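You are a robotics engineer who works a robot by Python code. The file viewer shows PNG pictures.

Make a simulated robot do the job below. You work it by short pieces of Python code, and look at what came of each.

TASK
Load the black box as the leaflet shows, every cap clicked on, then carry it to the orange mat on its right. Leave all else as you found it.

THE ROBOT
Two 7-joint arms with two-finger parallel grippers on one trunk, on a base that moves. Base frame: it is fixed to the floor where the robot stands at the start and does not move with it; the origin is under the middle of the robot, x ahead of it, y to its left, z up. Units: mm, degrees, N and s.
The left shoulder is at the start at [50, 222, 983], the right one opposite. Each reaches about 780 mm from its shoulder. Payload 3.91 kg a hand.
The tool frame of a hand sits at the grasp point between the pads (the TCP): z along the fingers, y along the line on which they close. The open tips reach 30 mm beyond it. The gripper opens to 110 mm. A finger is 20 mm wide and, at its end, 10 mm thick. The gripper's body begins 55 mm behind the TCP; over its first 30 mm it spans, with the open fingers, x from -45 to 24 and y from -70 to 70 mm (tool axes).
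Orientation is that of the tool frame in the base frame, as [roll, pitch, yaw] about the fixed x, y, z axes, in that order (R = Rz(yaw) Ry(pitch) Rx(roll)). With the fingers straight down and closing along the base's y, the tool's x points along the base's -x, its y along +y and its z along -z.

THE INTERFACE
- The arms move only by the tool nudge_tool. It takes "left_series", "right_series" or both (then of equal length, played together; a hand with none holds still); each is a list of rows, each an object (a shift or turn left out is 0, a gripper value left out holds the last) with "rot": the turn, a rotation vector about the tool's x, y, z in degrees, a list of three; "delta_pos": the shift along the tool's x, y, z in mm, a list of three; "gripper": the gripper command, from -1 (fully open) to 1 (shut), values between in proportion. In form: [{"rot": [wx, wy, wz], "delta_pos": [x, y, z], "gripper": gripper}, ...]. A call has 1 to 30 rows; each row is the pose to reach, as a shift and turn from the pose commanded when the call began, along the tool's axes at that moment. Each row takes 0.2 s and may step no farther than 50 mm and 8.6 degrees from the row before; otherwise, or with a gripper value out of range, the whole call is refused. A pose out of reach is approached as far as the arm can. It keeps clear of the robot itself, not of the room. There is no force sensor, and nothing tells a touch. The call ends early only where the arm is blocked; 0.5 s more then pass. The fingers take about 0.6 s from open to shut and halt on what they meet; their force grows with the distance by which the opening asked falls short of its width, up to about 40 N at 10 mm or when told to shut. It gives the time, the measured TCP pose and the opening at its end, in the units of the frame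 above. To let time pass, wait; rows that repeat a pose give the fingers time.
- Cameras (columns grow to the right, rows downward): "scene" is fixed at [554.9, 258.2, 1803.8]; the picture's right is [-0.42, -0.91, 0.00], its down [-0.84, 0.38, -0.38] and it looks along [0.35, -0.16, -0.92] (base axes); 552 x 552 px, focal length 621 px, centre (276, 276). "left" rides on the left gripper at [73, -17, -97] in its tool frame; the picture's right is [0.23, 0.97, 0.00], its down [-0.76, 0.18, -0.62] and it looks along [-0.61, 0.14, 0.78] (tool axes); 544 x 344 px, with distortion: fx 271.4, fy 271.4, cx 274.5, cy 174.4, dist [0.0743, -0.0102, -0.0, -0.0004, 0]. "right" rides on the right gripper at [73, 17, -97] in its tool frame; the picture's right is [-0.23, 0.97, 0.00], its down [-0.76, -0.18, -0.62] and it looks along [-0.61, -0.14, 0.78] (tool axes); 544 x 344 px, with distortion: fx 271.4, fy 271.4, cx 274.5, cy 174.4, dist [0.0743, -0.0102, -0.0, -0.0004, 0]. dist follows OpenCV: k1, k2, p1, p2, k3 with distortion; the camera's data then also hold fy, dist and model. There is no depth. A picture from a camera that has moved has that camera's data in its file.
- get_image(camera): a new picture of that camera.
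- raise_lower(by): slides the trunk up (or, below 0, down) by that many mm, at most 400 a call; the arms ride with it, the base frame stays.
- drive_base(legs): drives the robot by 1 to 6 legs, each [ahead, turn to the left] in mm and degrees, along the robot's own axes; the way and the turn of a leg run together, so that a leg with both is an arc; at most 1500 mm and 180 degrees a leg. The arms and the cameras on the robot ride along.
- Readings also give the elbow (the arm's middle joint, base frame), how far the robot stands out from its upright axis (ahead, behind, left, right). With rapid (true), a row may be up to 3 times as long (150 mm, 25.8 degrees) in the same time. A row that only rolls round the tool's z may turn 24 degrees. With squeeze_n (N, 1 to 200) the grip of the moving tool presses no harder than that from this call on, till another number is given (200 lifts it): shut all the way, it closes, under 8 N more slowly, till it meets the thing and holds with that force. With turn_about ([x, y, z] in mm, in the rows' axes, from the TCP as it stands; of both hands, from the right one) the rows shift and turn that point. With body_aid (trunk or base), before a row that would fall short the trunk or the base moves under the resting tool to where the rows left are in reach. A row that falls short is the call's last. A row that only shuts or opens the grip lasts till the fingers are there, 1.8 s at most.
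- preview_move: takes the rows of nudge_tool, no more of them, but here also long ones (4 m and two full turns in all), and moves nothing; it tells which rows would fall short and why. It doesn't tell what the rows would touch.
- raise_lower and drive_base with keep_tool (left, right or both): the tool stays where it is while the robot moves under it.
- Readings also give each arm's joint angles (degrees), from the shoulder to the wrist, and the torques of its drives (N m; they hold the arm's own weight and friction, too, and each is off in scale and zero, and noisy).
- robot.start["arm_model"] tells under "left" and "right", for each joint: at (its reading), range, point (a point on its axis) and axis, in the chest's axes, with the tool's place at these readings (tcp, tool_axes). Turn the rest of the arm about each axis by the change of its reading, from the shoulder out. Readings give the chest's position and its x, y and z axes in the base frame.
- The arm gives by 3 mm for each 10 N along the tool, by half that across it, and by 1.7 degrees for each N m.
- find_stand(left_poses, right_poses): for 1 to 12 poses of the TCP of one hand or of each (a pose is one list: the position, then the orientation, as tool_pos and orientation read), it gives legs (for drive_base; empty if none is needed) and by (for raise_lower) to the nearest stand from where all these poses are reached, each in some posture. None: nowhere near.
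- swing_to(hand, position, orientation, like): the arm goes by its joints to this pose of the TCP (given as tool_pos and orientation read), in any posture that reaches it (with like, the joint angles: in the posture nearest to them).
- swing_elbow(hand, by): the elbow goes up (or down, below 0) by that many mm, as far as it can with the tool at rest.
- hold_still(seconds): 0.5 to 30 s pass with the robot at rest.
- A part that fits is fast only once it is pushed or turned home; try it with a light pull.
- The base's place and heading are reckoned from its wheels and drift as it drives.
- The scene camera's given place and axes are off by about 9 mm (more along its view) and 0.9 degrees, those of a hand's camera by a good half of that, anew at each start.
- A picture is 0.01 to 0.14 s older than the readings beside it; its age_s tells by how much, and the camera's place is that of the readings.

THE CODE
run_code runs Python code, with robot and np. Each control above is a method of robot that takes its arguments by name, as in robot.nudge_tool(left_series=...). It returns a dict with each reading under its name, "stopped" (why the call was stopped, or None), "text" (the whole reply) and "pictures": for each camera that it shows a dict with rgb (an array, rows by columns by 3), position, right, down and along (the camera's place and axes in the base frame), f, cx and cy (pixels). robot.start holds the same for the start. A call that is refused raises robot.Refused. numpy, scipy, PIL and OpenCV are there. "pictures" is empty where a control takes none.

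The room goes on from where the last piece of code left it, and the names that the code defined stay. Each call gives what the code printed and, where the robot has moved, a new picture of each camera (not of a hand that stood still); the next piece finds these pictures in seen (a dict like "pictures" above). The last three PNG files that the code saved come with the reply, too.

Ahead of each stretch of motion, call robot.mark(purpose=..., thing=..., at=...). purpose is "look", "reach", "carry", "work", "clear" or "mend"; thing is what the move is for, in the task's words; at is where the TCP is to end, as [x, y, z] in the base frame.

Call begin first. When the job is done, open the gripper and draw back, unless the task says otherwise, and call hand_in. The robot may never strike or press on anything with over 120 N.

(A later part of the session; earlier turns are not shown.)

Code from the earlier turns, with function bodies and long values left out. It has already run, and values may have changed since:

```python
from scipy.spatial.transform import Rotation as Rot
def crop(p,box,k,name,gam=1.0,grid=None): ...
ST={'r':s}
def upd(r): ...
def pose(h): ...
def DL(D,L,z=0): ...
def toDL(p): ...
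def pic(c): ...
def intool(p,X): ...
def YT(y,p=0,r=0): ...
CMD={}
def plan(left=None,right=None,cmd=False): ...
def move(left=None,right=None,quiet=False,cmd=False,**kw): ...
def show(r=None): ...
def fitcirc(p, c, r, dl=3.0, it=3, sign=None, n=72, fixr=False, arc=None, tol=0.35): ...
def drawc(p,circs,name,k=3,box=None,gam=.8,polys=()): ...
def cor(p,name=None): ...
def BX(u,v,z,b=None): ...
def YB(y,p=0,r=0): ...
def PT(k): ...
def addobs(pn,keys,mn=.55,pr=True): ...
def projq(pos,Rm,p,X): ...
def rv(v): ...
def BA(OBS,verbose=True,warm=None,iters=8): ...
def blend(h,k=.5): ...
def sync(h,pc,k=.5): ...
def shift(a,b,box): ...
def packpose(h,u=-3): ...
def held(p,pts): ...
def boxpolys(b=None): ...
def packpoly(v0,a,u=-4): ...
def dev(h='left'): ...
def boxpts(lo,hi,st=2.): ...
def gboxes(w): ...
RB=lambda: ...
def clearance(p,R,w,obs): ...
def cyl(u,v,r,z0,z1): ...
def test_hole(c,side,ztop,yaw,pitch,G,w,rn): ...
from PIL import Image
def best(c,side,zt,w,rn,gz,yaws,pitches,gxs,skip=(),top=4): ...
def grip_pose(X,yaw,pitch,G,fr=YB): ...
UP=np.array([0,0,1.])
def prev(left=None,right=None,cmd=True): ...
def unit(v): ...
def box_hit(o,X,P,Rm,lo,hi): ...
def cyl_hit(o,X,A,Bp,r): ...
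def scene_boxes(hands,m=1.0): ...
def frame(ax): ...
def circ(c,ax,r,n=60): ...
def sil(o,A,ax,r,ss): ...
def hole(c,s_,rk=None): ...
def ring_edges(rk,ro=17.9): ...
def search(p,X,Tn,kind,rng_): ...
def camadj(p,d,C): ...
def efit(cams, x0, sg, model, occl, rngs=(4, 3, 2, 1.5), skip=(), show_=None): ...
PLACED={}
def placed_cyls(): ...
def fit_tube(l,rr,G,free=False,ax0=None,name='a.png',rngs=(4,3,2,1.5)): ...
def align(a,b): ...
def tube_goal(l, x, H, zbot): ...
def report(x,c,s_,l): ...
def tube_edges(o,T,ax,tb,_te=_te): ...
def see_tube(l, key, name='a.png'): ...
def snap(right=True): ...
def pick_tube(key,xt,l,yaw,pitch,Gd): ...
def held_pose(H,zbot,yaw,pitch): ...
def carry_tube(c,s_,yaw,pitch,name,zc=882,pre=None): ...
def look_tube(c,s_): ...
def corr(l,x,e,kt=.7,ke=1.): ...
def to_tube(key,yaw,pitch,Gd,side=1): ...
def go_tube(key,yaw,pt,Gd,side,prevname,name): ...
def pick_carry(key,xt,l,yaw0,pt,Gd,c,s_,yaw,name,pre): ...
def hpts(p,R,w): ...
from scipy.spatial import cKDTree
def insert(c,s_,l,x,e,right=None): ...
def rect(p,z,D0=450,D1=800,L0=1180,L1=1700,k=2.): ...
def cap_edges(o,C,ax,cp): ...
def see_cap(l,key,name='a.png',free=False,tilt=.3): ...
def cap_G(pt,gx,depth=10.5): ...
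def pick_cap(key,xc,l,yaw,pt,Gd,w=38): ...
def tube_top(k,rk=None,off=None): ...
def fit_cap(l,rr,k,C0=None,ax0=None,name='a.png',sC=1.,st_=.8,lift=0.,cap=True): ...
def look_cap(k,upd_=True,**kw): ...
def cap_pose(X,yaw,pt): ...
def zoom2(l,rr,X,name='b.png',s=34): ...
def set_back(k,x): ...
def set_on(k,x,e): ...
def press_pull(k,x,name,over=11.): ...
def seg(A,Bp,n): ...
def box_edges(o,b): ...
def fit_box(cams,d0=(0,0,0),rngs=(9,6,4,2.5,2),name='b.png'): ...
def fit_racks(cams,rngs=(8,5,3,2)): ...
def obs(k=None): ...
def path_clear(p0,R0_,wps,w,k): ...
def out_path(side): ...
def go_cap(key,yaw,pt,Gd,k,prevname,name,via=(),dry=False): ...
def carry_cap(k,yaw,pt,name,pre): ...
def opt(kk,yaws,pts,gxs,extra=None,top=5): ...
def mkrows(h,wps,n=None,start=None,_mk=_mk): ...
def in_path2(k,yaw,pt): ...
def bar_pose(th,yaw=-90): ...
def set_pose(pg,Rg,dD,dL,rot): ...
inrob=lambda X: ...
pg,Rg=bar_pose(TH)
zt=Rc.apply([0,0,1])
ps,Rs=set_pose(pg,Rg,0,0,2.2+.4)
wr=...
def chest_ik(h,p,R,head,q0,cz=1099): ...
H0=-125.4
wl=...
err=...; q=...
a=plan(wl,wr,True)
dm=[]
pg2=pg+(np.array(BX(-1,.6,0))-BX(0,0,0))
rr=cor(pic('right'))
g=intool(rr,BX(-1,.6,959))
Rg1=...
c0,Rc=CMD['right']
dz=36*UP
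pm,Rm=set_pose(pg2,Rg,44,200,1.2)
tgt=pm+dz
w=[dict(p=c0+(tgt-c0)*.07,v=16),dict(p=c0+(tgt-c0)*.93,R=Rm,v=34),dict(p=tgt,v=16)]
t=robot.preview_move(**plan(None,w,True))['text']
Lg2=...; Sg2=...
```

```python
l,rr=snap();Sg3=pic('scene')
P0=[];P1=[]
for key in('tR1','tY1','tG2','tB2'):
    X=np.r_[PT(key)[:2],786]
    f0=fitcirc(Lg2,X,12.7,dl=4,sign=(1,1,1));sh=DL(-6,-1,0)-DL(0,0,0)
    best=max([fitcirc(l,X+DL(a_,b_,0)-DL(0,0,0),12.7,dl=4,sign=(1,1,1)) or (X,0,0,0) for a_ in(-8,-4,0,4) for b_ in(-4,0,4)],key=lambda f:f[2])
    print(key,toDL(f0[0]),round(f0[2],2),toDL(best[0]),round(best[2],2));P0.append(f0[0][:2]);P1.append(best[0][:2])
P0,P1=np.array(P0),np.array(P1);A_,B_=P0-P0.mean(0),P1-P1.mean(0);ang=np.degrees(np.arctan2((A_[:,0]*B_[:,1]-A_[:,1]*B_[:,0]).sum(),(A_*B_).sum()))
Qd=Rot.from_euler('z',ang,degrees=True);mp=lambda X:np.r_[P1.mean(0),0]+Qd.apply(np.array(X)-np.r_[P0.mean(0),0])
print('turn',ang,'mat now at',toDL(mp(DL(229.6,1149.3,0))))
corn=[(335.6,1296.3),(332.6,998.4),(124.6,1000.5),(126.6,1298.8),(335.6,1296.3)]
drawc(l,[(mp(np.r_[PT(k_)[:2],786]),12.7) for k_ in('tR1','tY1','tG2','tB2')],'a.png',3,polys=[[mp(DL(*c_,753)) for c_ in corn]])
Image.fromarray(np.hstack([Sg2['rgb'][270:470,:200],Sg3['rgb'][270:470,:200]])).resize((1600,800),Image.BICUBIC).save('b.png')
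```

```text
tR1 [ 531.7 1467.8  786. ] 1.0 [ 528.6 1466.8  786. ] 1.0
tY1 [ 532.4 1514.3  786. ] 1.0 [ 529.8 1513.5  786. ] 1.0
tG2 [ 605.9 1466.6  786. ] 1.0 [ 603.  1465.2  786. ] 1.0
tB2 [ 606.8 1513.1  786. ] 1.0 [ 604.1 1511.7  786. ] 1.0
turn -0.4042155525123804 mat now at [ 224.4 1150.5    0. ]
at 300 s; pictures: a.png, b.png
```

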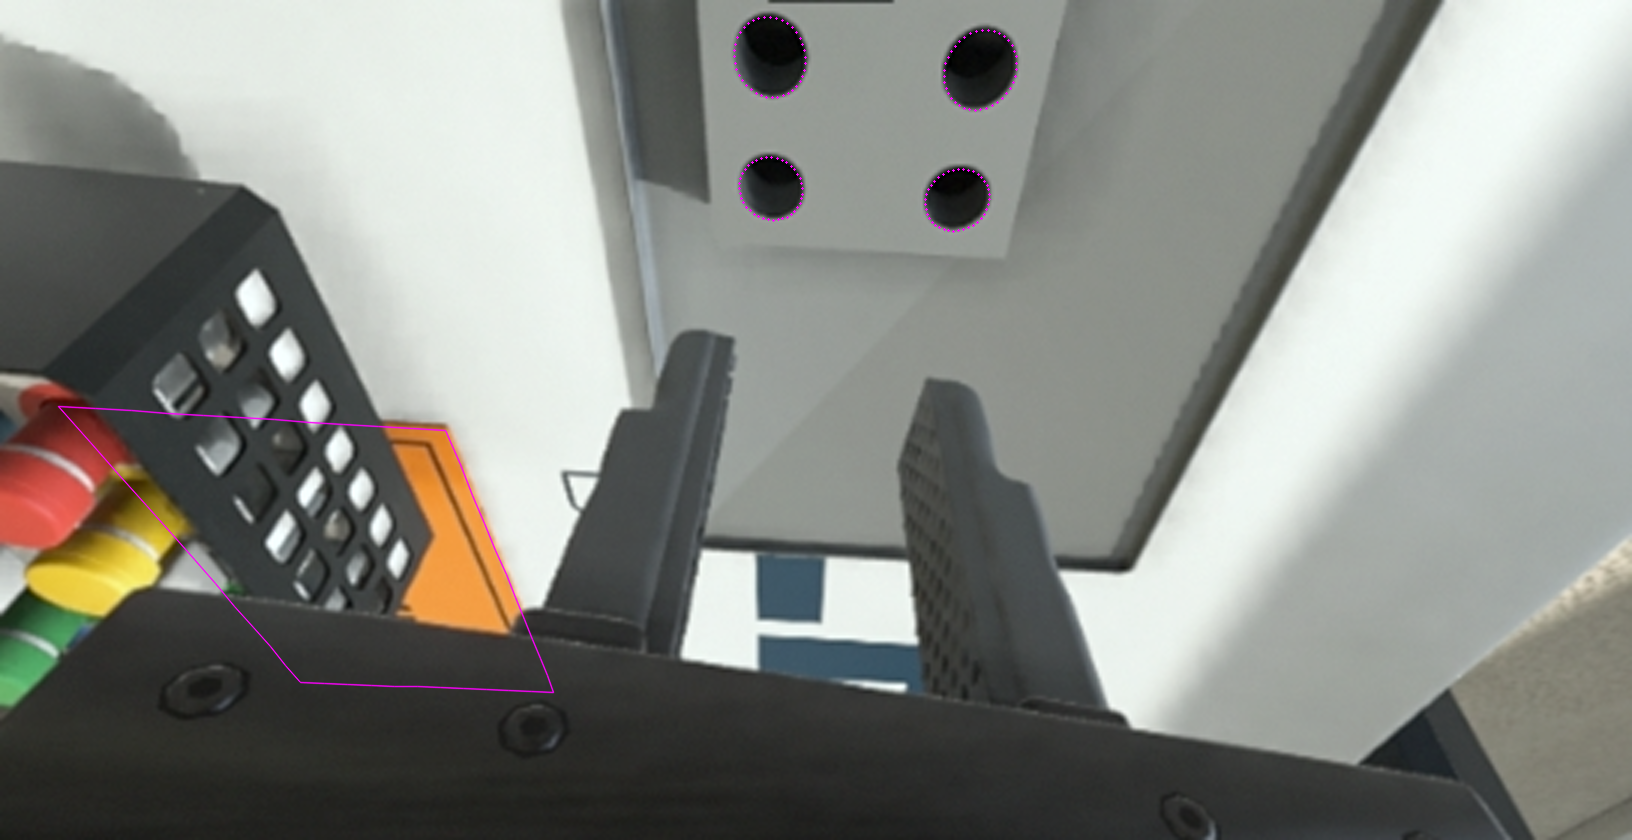

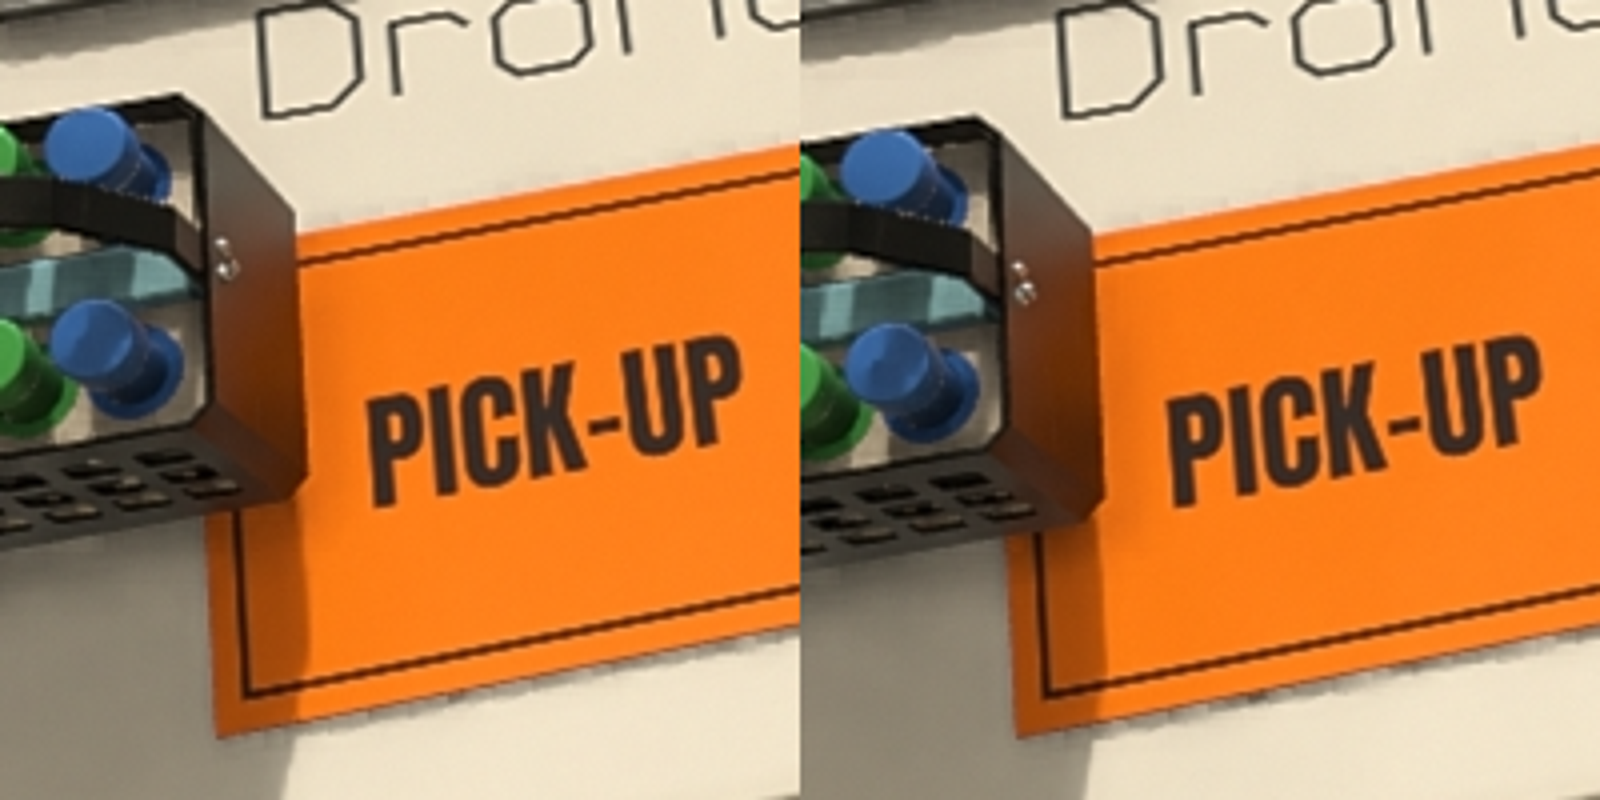

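```python
CMD['right']=pose('right');CMD['left']=pose('left')
c0,Rc=CMD['right'];ps,Rs=set_pose(pg2,Rg,224.6-229.3,1152-1150,1.2);tgt=ps+30*UP
w=[dict(p=c0+(tgt-c0)*.07,v=16),dict(p=c0+(tgt-c0)*.92,R=Rs,v=34),dict(p=tgt-5*UP,v=16),dict(p=ps+7*UP,v=10),dict(p=ps-1.5*UP,v=4.5)]
t=robot.preview_move(**plan(None,w,True))['text'];print(t[:200])
if t.startswith('every'):
    robot.mark(purpose='carry',thing='black box',at=[float(v) for v in ps])
    move(right=w,cmd=True);print(ST['r']['right_joint torques']);Sg4=pic('scene');crop(Sg4,(0,270,270,480),5,'a.png',.8)
```

```text
every row is in reach
t 302.3 stopped None chest [1290.2, 1085.5, 1099.6]
  left DL [ 556.5 1531.8 1019.9] yaw -101.2 pitch 9.9 roll 0.1 w 32.7 dev [0.1 0.4 0.3] q [114.0, 19.0, -101.0, 93.0, -74.0, 80.0, -137.0]
  right DL [ 224.  1159.9  968.2] yaw -91.2 pitch 52.3 roll -0.1 w 19.2 dev [-1.4  1.1  4.5] q [96.0, 40.0, -106.0, 54.0, -116.0, 41.0, -130.0]
[16.56, -2.7, 7.67, 0.1, -0.52, -0.78, -0.07]
at 302 s; pictures: scene, right, a.png
```

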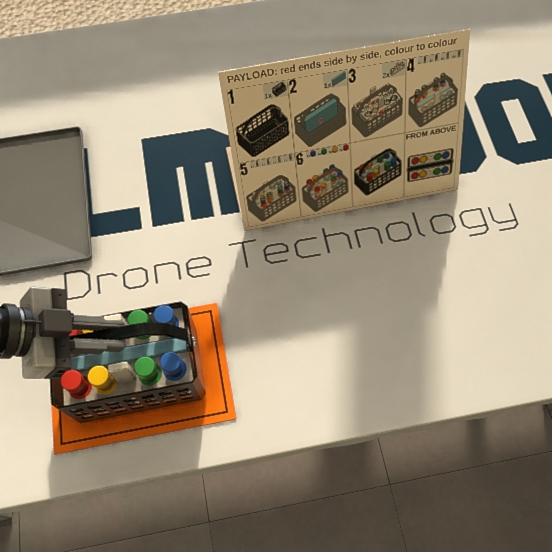

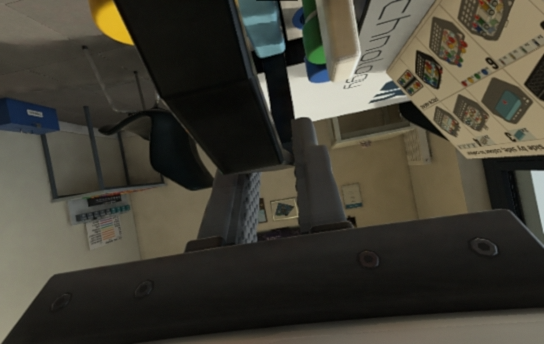

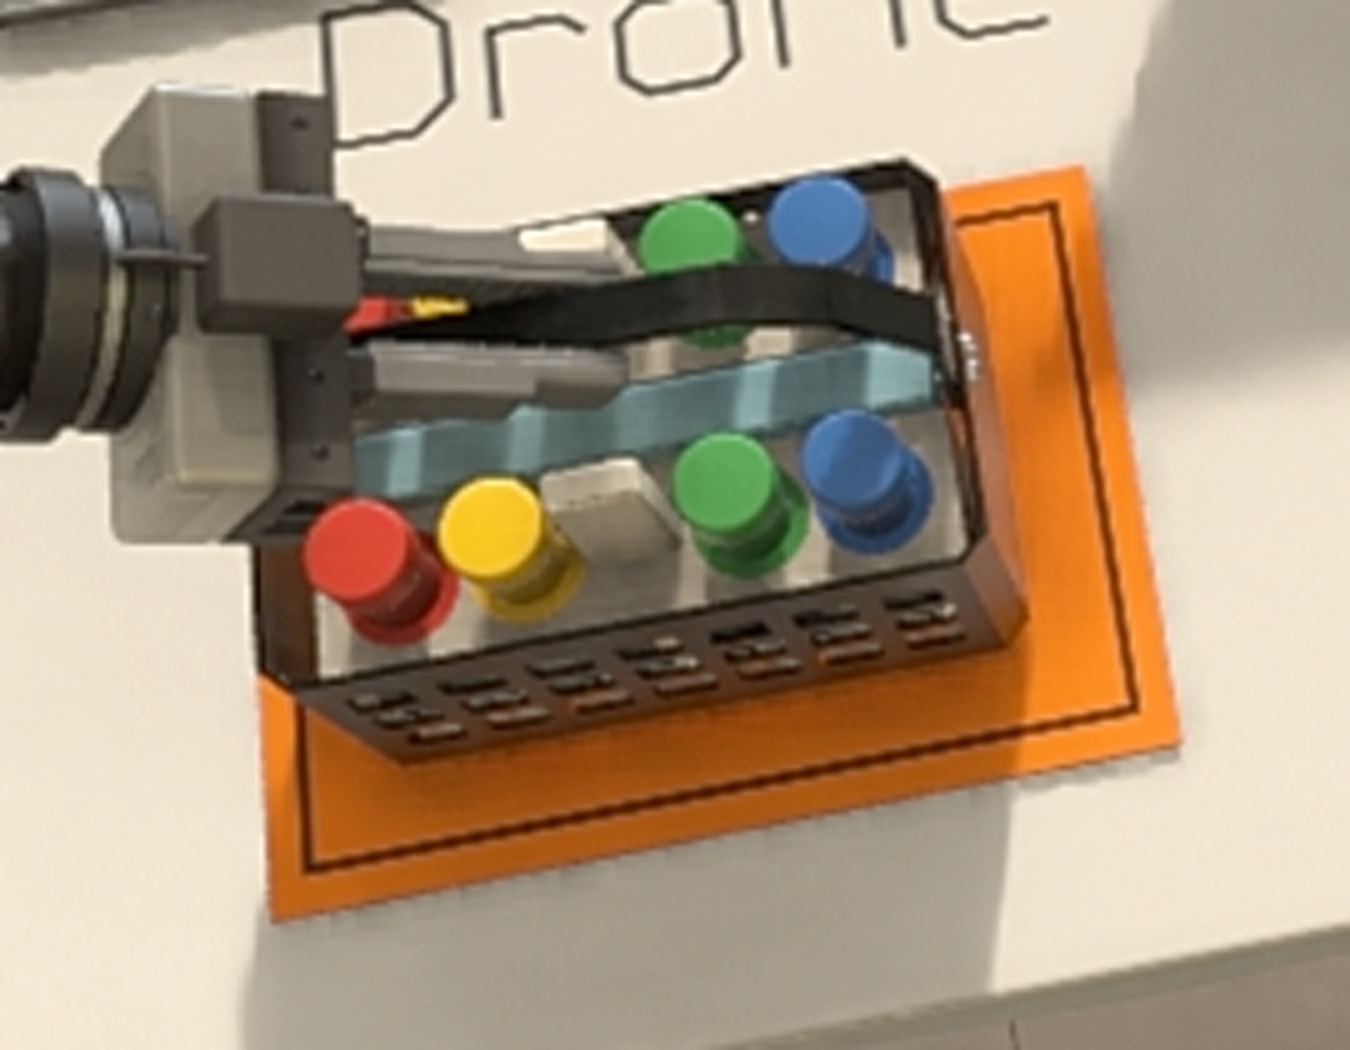

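```python
import inspect
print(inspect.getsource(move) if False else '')
try:
    print(pose('right'))
except Exception as e: print('pose',e)
print(CMD['right'])
try: print(dev('right'))
except Exception as e: print('dev',e)
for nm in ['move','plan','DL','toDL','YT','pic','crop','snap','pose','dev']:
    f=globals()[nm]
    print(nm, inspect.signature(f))
p=pic('scene'); 
from PIL import Image
Image.fromarray(p['rgb']).resize((1104,1104),Image.LANCZOS).save('s.png')
p=pic('right')
Image.fromarray(p['rgb']).resize((1088,688),Image.LANCZOS).save('r.png')
```

```text
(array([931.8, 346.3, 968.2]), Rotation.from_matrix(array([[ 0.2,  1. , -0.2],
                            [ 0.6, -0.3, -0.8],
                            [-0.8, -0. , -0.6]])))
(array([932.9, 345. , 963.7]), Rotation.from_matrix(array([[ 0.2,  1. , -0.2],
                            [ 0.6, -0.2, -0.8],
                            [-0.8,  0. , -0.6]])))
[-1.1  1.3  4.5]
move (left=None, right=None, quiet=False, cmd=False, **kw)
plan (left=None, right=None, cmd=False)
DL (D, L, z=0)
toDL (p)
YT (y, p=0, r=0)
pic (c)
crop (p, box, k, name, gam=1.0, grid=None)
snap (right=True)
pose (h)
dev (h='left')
at 302 s; pictures: s.png, r.png
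```

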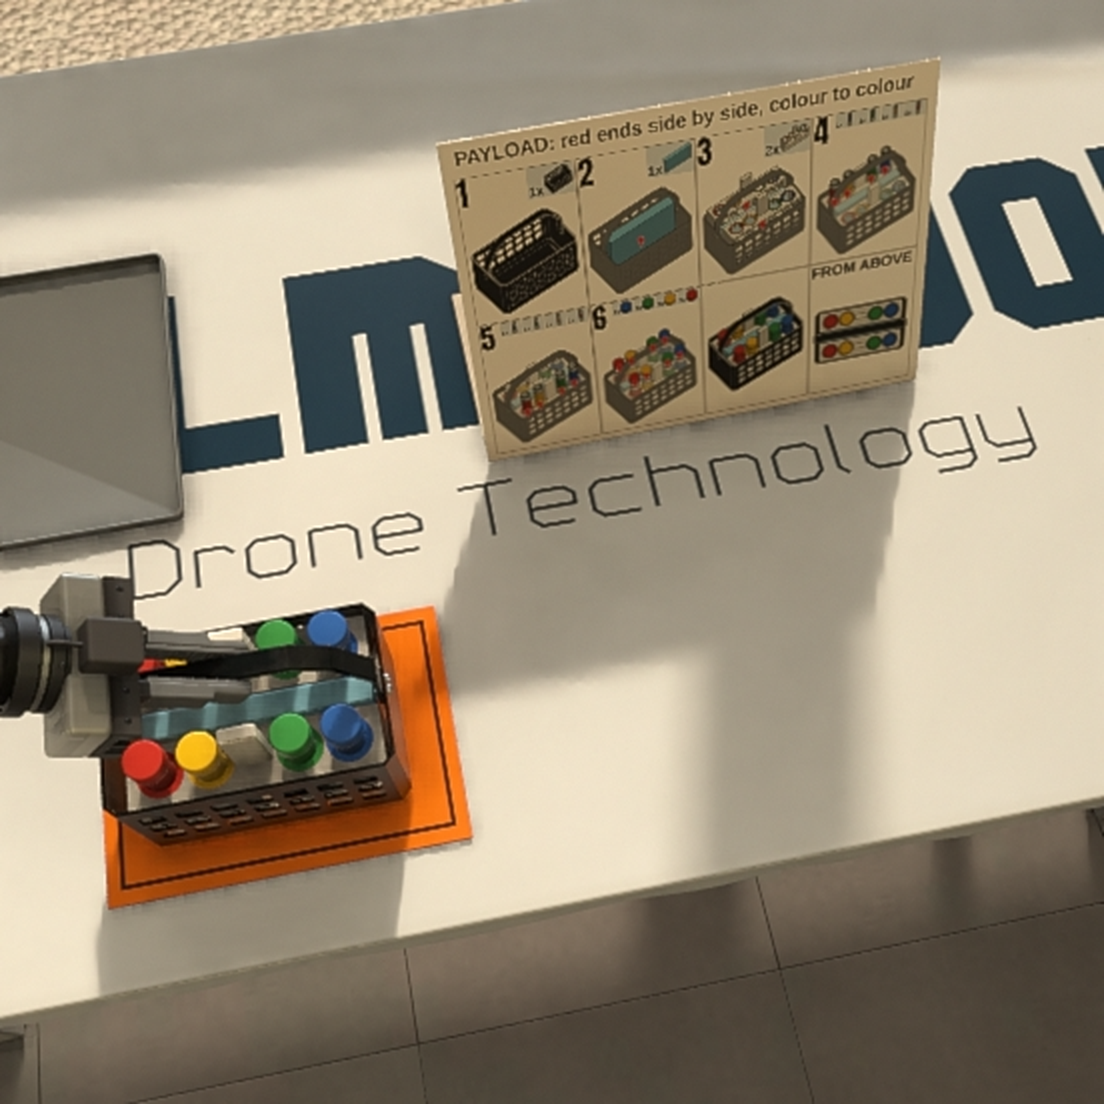

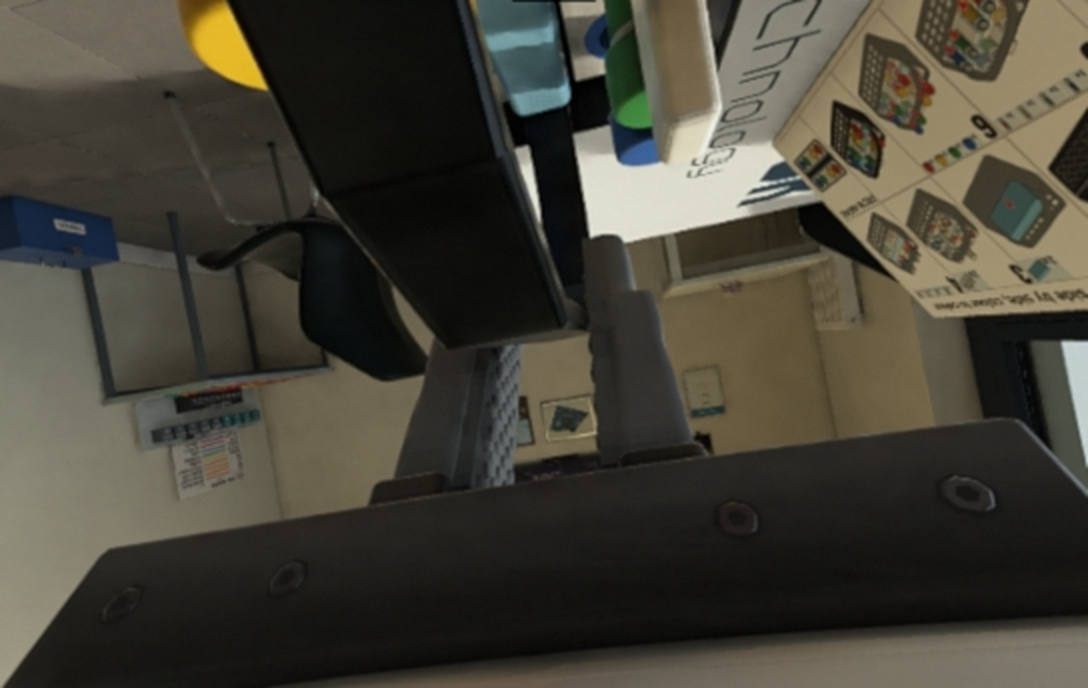

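```python
np.set_printoptions(precision=2,suppress=True)
p0,R0=pose('right')
print(toDL(p0), R0.as_matrix())
cam=p0+R0.apply([73,17,-97]); print('cam',toDL(cam))
print('left',toDL(pose('left')[0]))
w=[dict(w=44,n=2)]
p1=DL(224.5,1178,1010); p2=DL(230,1270,1075)
wd=[dict(p=p1,R=CMD['right'][1],w=44),dict(p=p2,R=CMD['right'][1],w=80)]
pl=plan(None,wd,True)
for r in pl['right_series']: print(r)
print(robot.preview_move(**pl)['text'])
```

```text
[ 223.96 1159.93  968.2 ] [[ 0.15  0.97 -0.2 ]
 [ 0.59 -0.25 -0.77]
 [-0.79 -0.   -0.61]]
cam [ 243.46 1280.95  969.74]
left [ 556.53 1531.82 1019.9 ]
{'delta_pos': [-20.104969179163206, -0.937168240180212, -35.410641168130255], 'rot': [0.0, 0.0, -1.590277340731758e-15], 'gripper': 0.19999999999999996}
{'delta_pos': [-23.23207000344026, -0.07254358334476084, -74.85643082271045], 'rot': [0.0, 0.0, -1.590277340731758e-15], 'gripper': -0.4545454545454546}
{'delta_pos': [-21.256330428899695, 1.3336250054500816, -115.5150181195788], 'rot': [0.0, 0.0, -1.590277340731758e-15], 'gripper': -0.4545454545454546}
{'delta_pos': [-19.280590854359126, 2.7397935942449205, -156.17360541644715], 'rot': [0.0, 0.0, -1.590277340731758e-15], 'gripper': -0.4545454545454546}
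every row is in reach
at 302 s; pictures: scene
```

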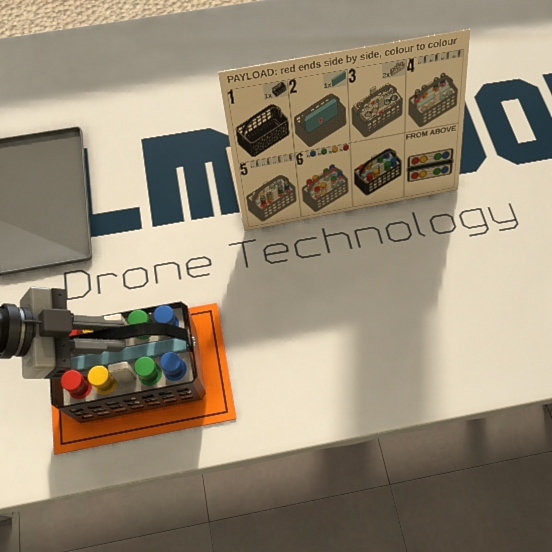

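```python
p2=DL(232,1330,1090)
robot.mark(purpose='clear',thing='black box',at=[float(x) for x in p2])
Rr=CMD['right'][1]
w=[dict(w=44,n=3),dict(p=DL(224.5,1180,1012),R=Rr,w=44),dict(p=p2,R=Rr,w=90)]
pv=robot.preview_move(**plan(None,w,True))['text']; print(pv)
if 'every row' in pv:
    r=move(right=w,cmd=True)
    print(toDL(pose('right')[0]))
p=pic('scene')
Image.fromarray(p['rgb']).resize((1104,1104),Image.LANCZOS).save('s.png')
```

```text
every row is in reach
t 305.5 stopped None chest [1290.6, 1085.1, 1096.9]
  left DL [ 556.6  1532.86 1019.4 ] yaw -101.1 pitch 9.9 roll 0.1 w 32.7 dev [ 0.16  1.48 -0.2 ] q [115.0, 19.0, -100.0, 93.0, -74.0, 80.0, -137.0]
  right DL [ 233.36 1330.16 1088.3 ] yaw -90.9 pitch 51.8 roll 0.1 w 89.6 dev [ 1.36  0.16 -1.7 ] q [119.0, 62.0, -106.0, 106.0, -120.0, 71.0, -115.0]
[ 233.36 1330.16 1088.3 ]
at 306 s; pictures: scene, right, s.png
```

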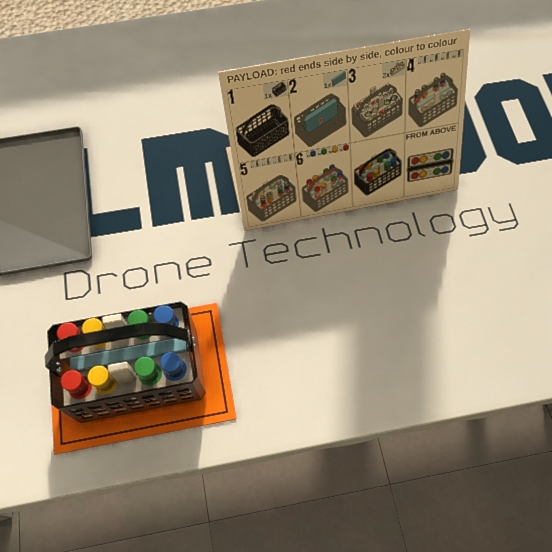

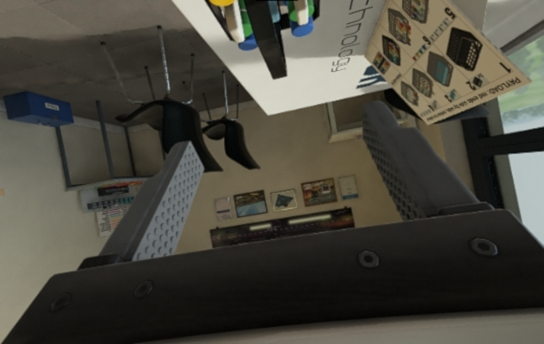

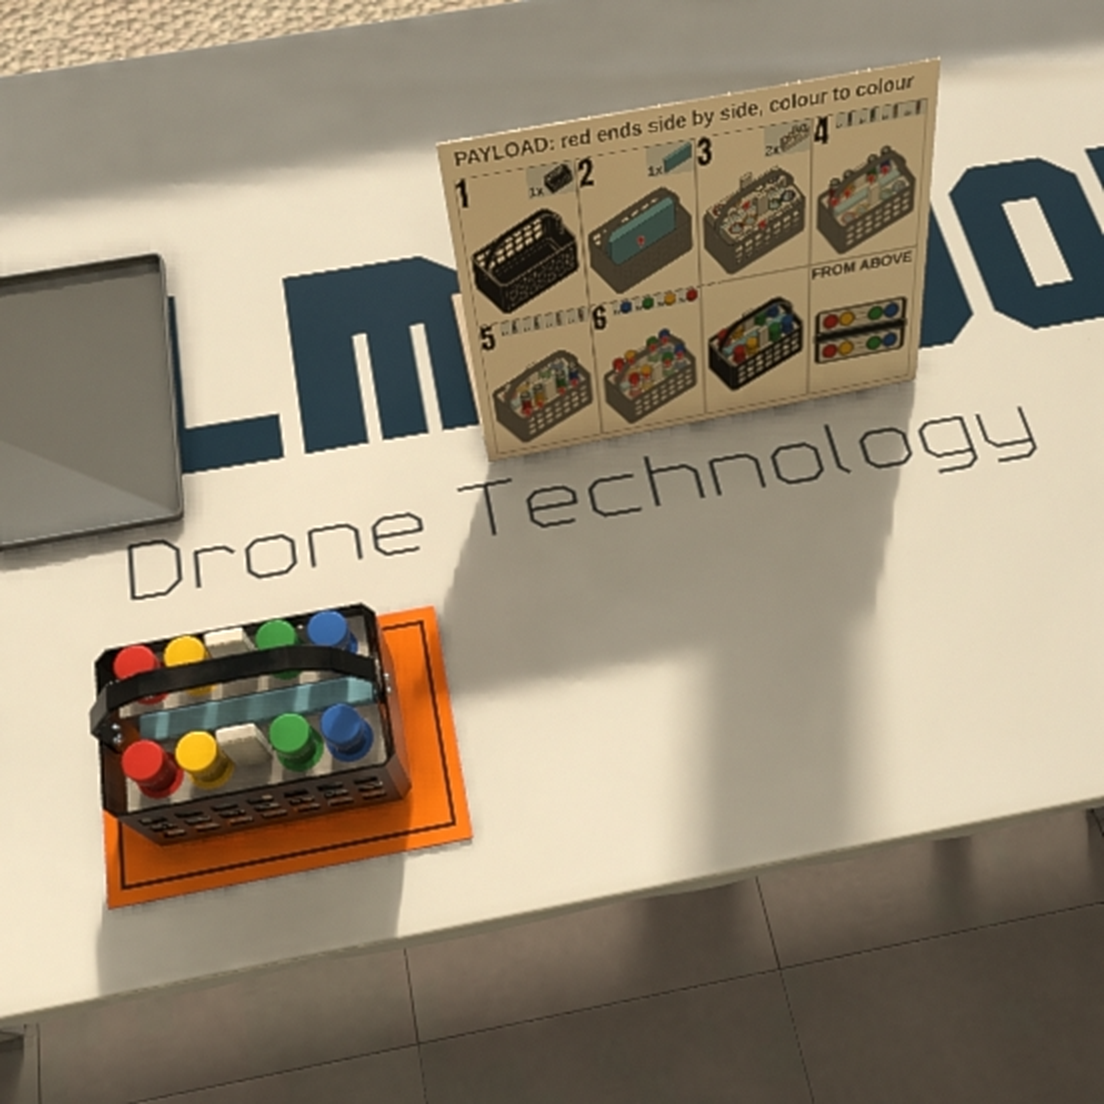

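```python
ims=[pic('scene')['rgb'].astype(float) for _ in range(4)]
a=np.mean(ims,0)
Image.fromarray(a.astype(np.uint8)).crop((30,285,250,465)).resize((1100,900),Image.LANCZOS).save('z.png')
p=pic('left'); Image.fromarray(p['rgb']).resize((1088,688),Image.LANCZOS).save('l.png')
```

```text
at 306 s; pictures: z.png, l.png
```

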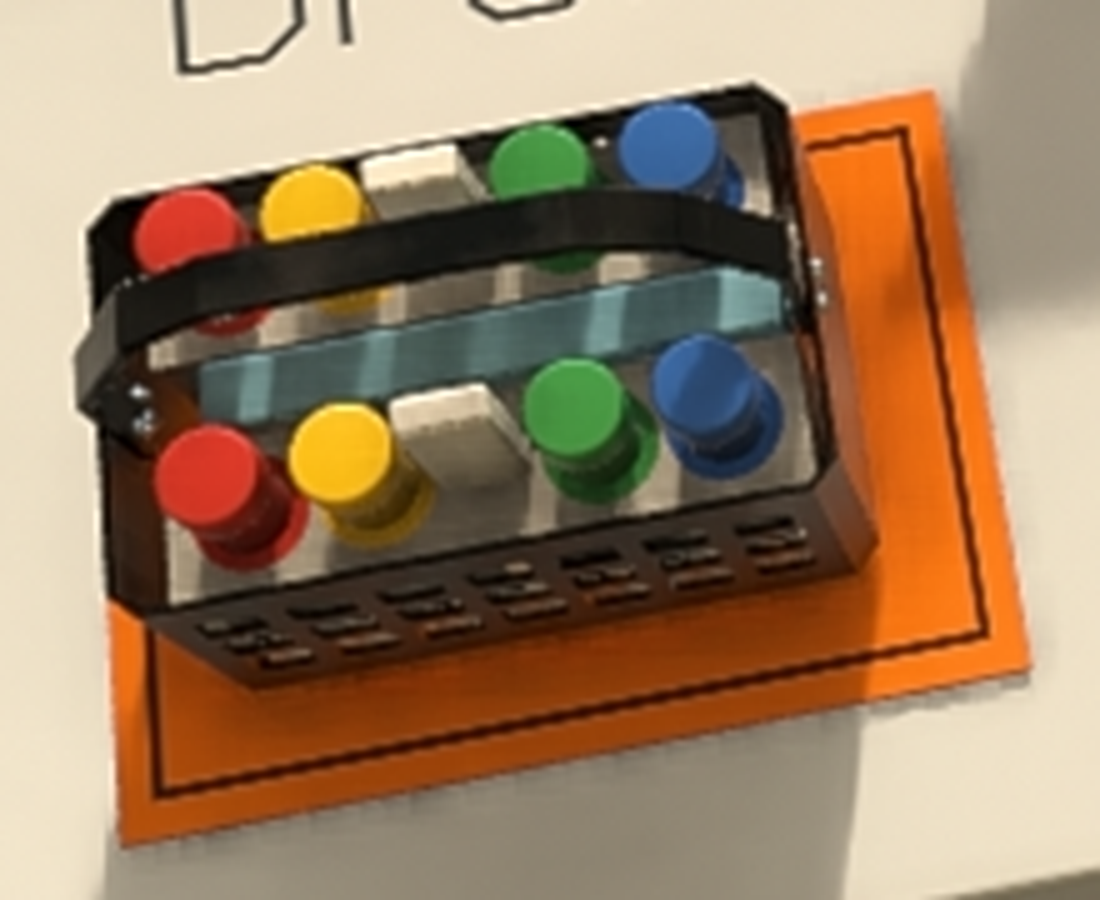

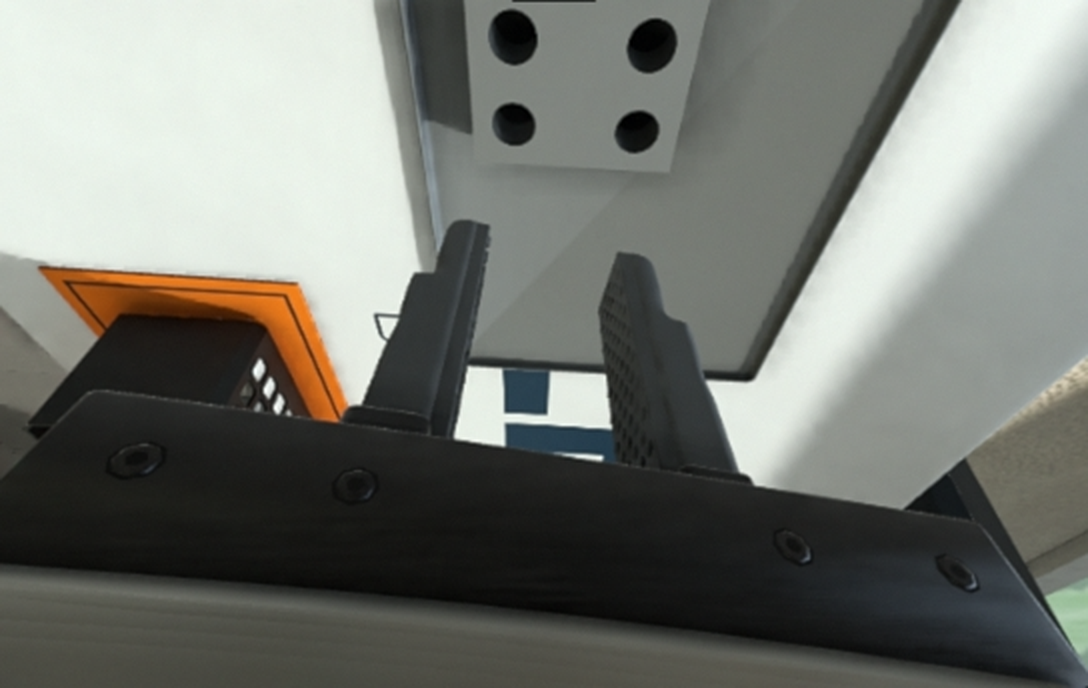

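Request:
hand_in()

```text
Handed in.
```

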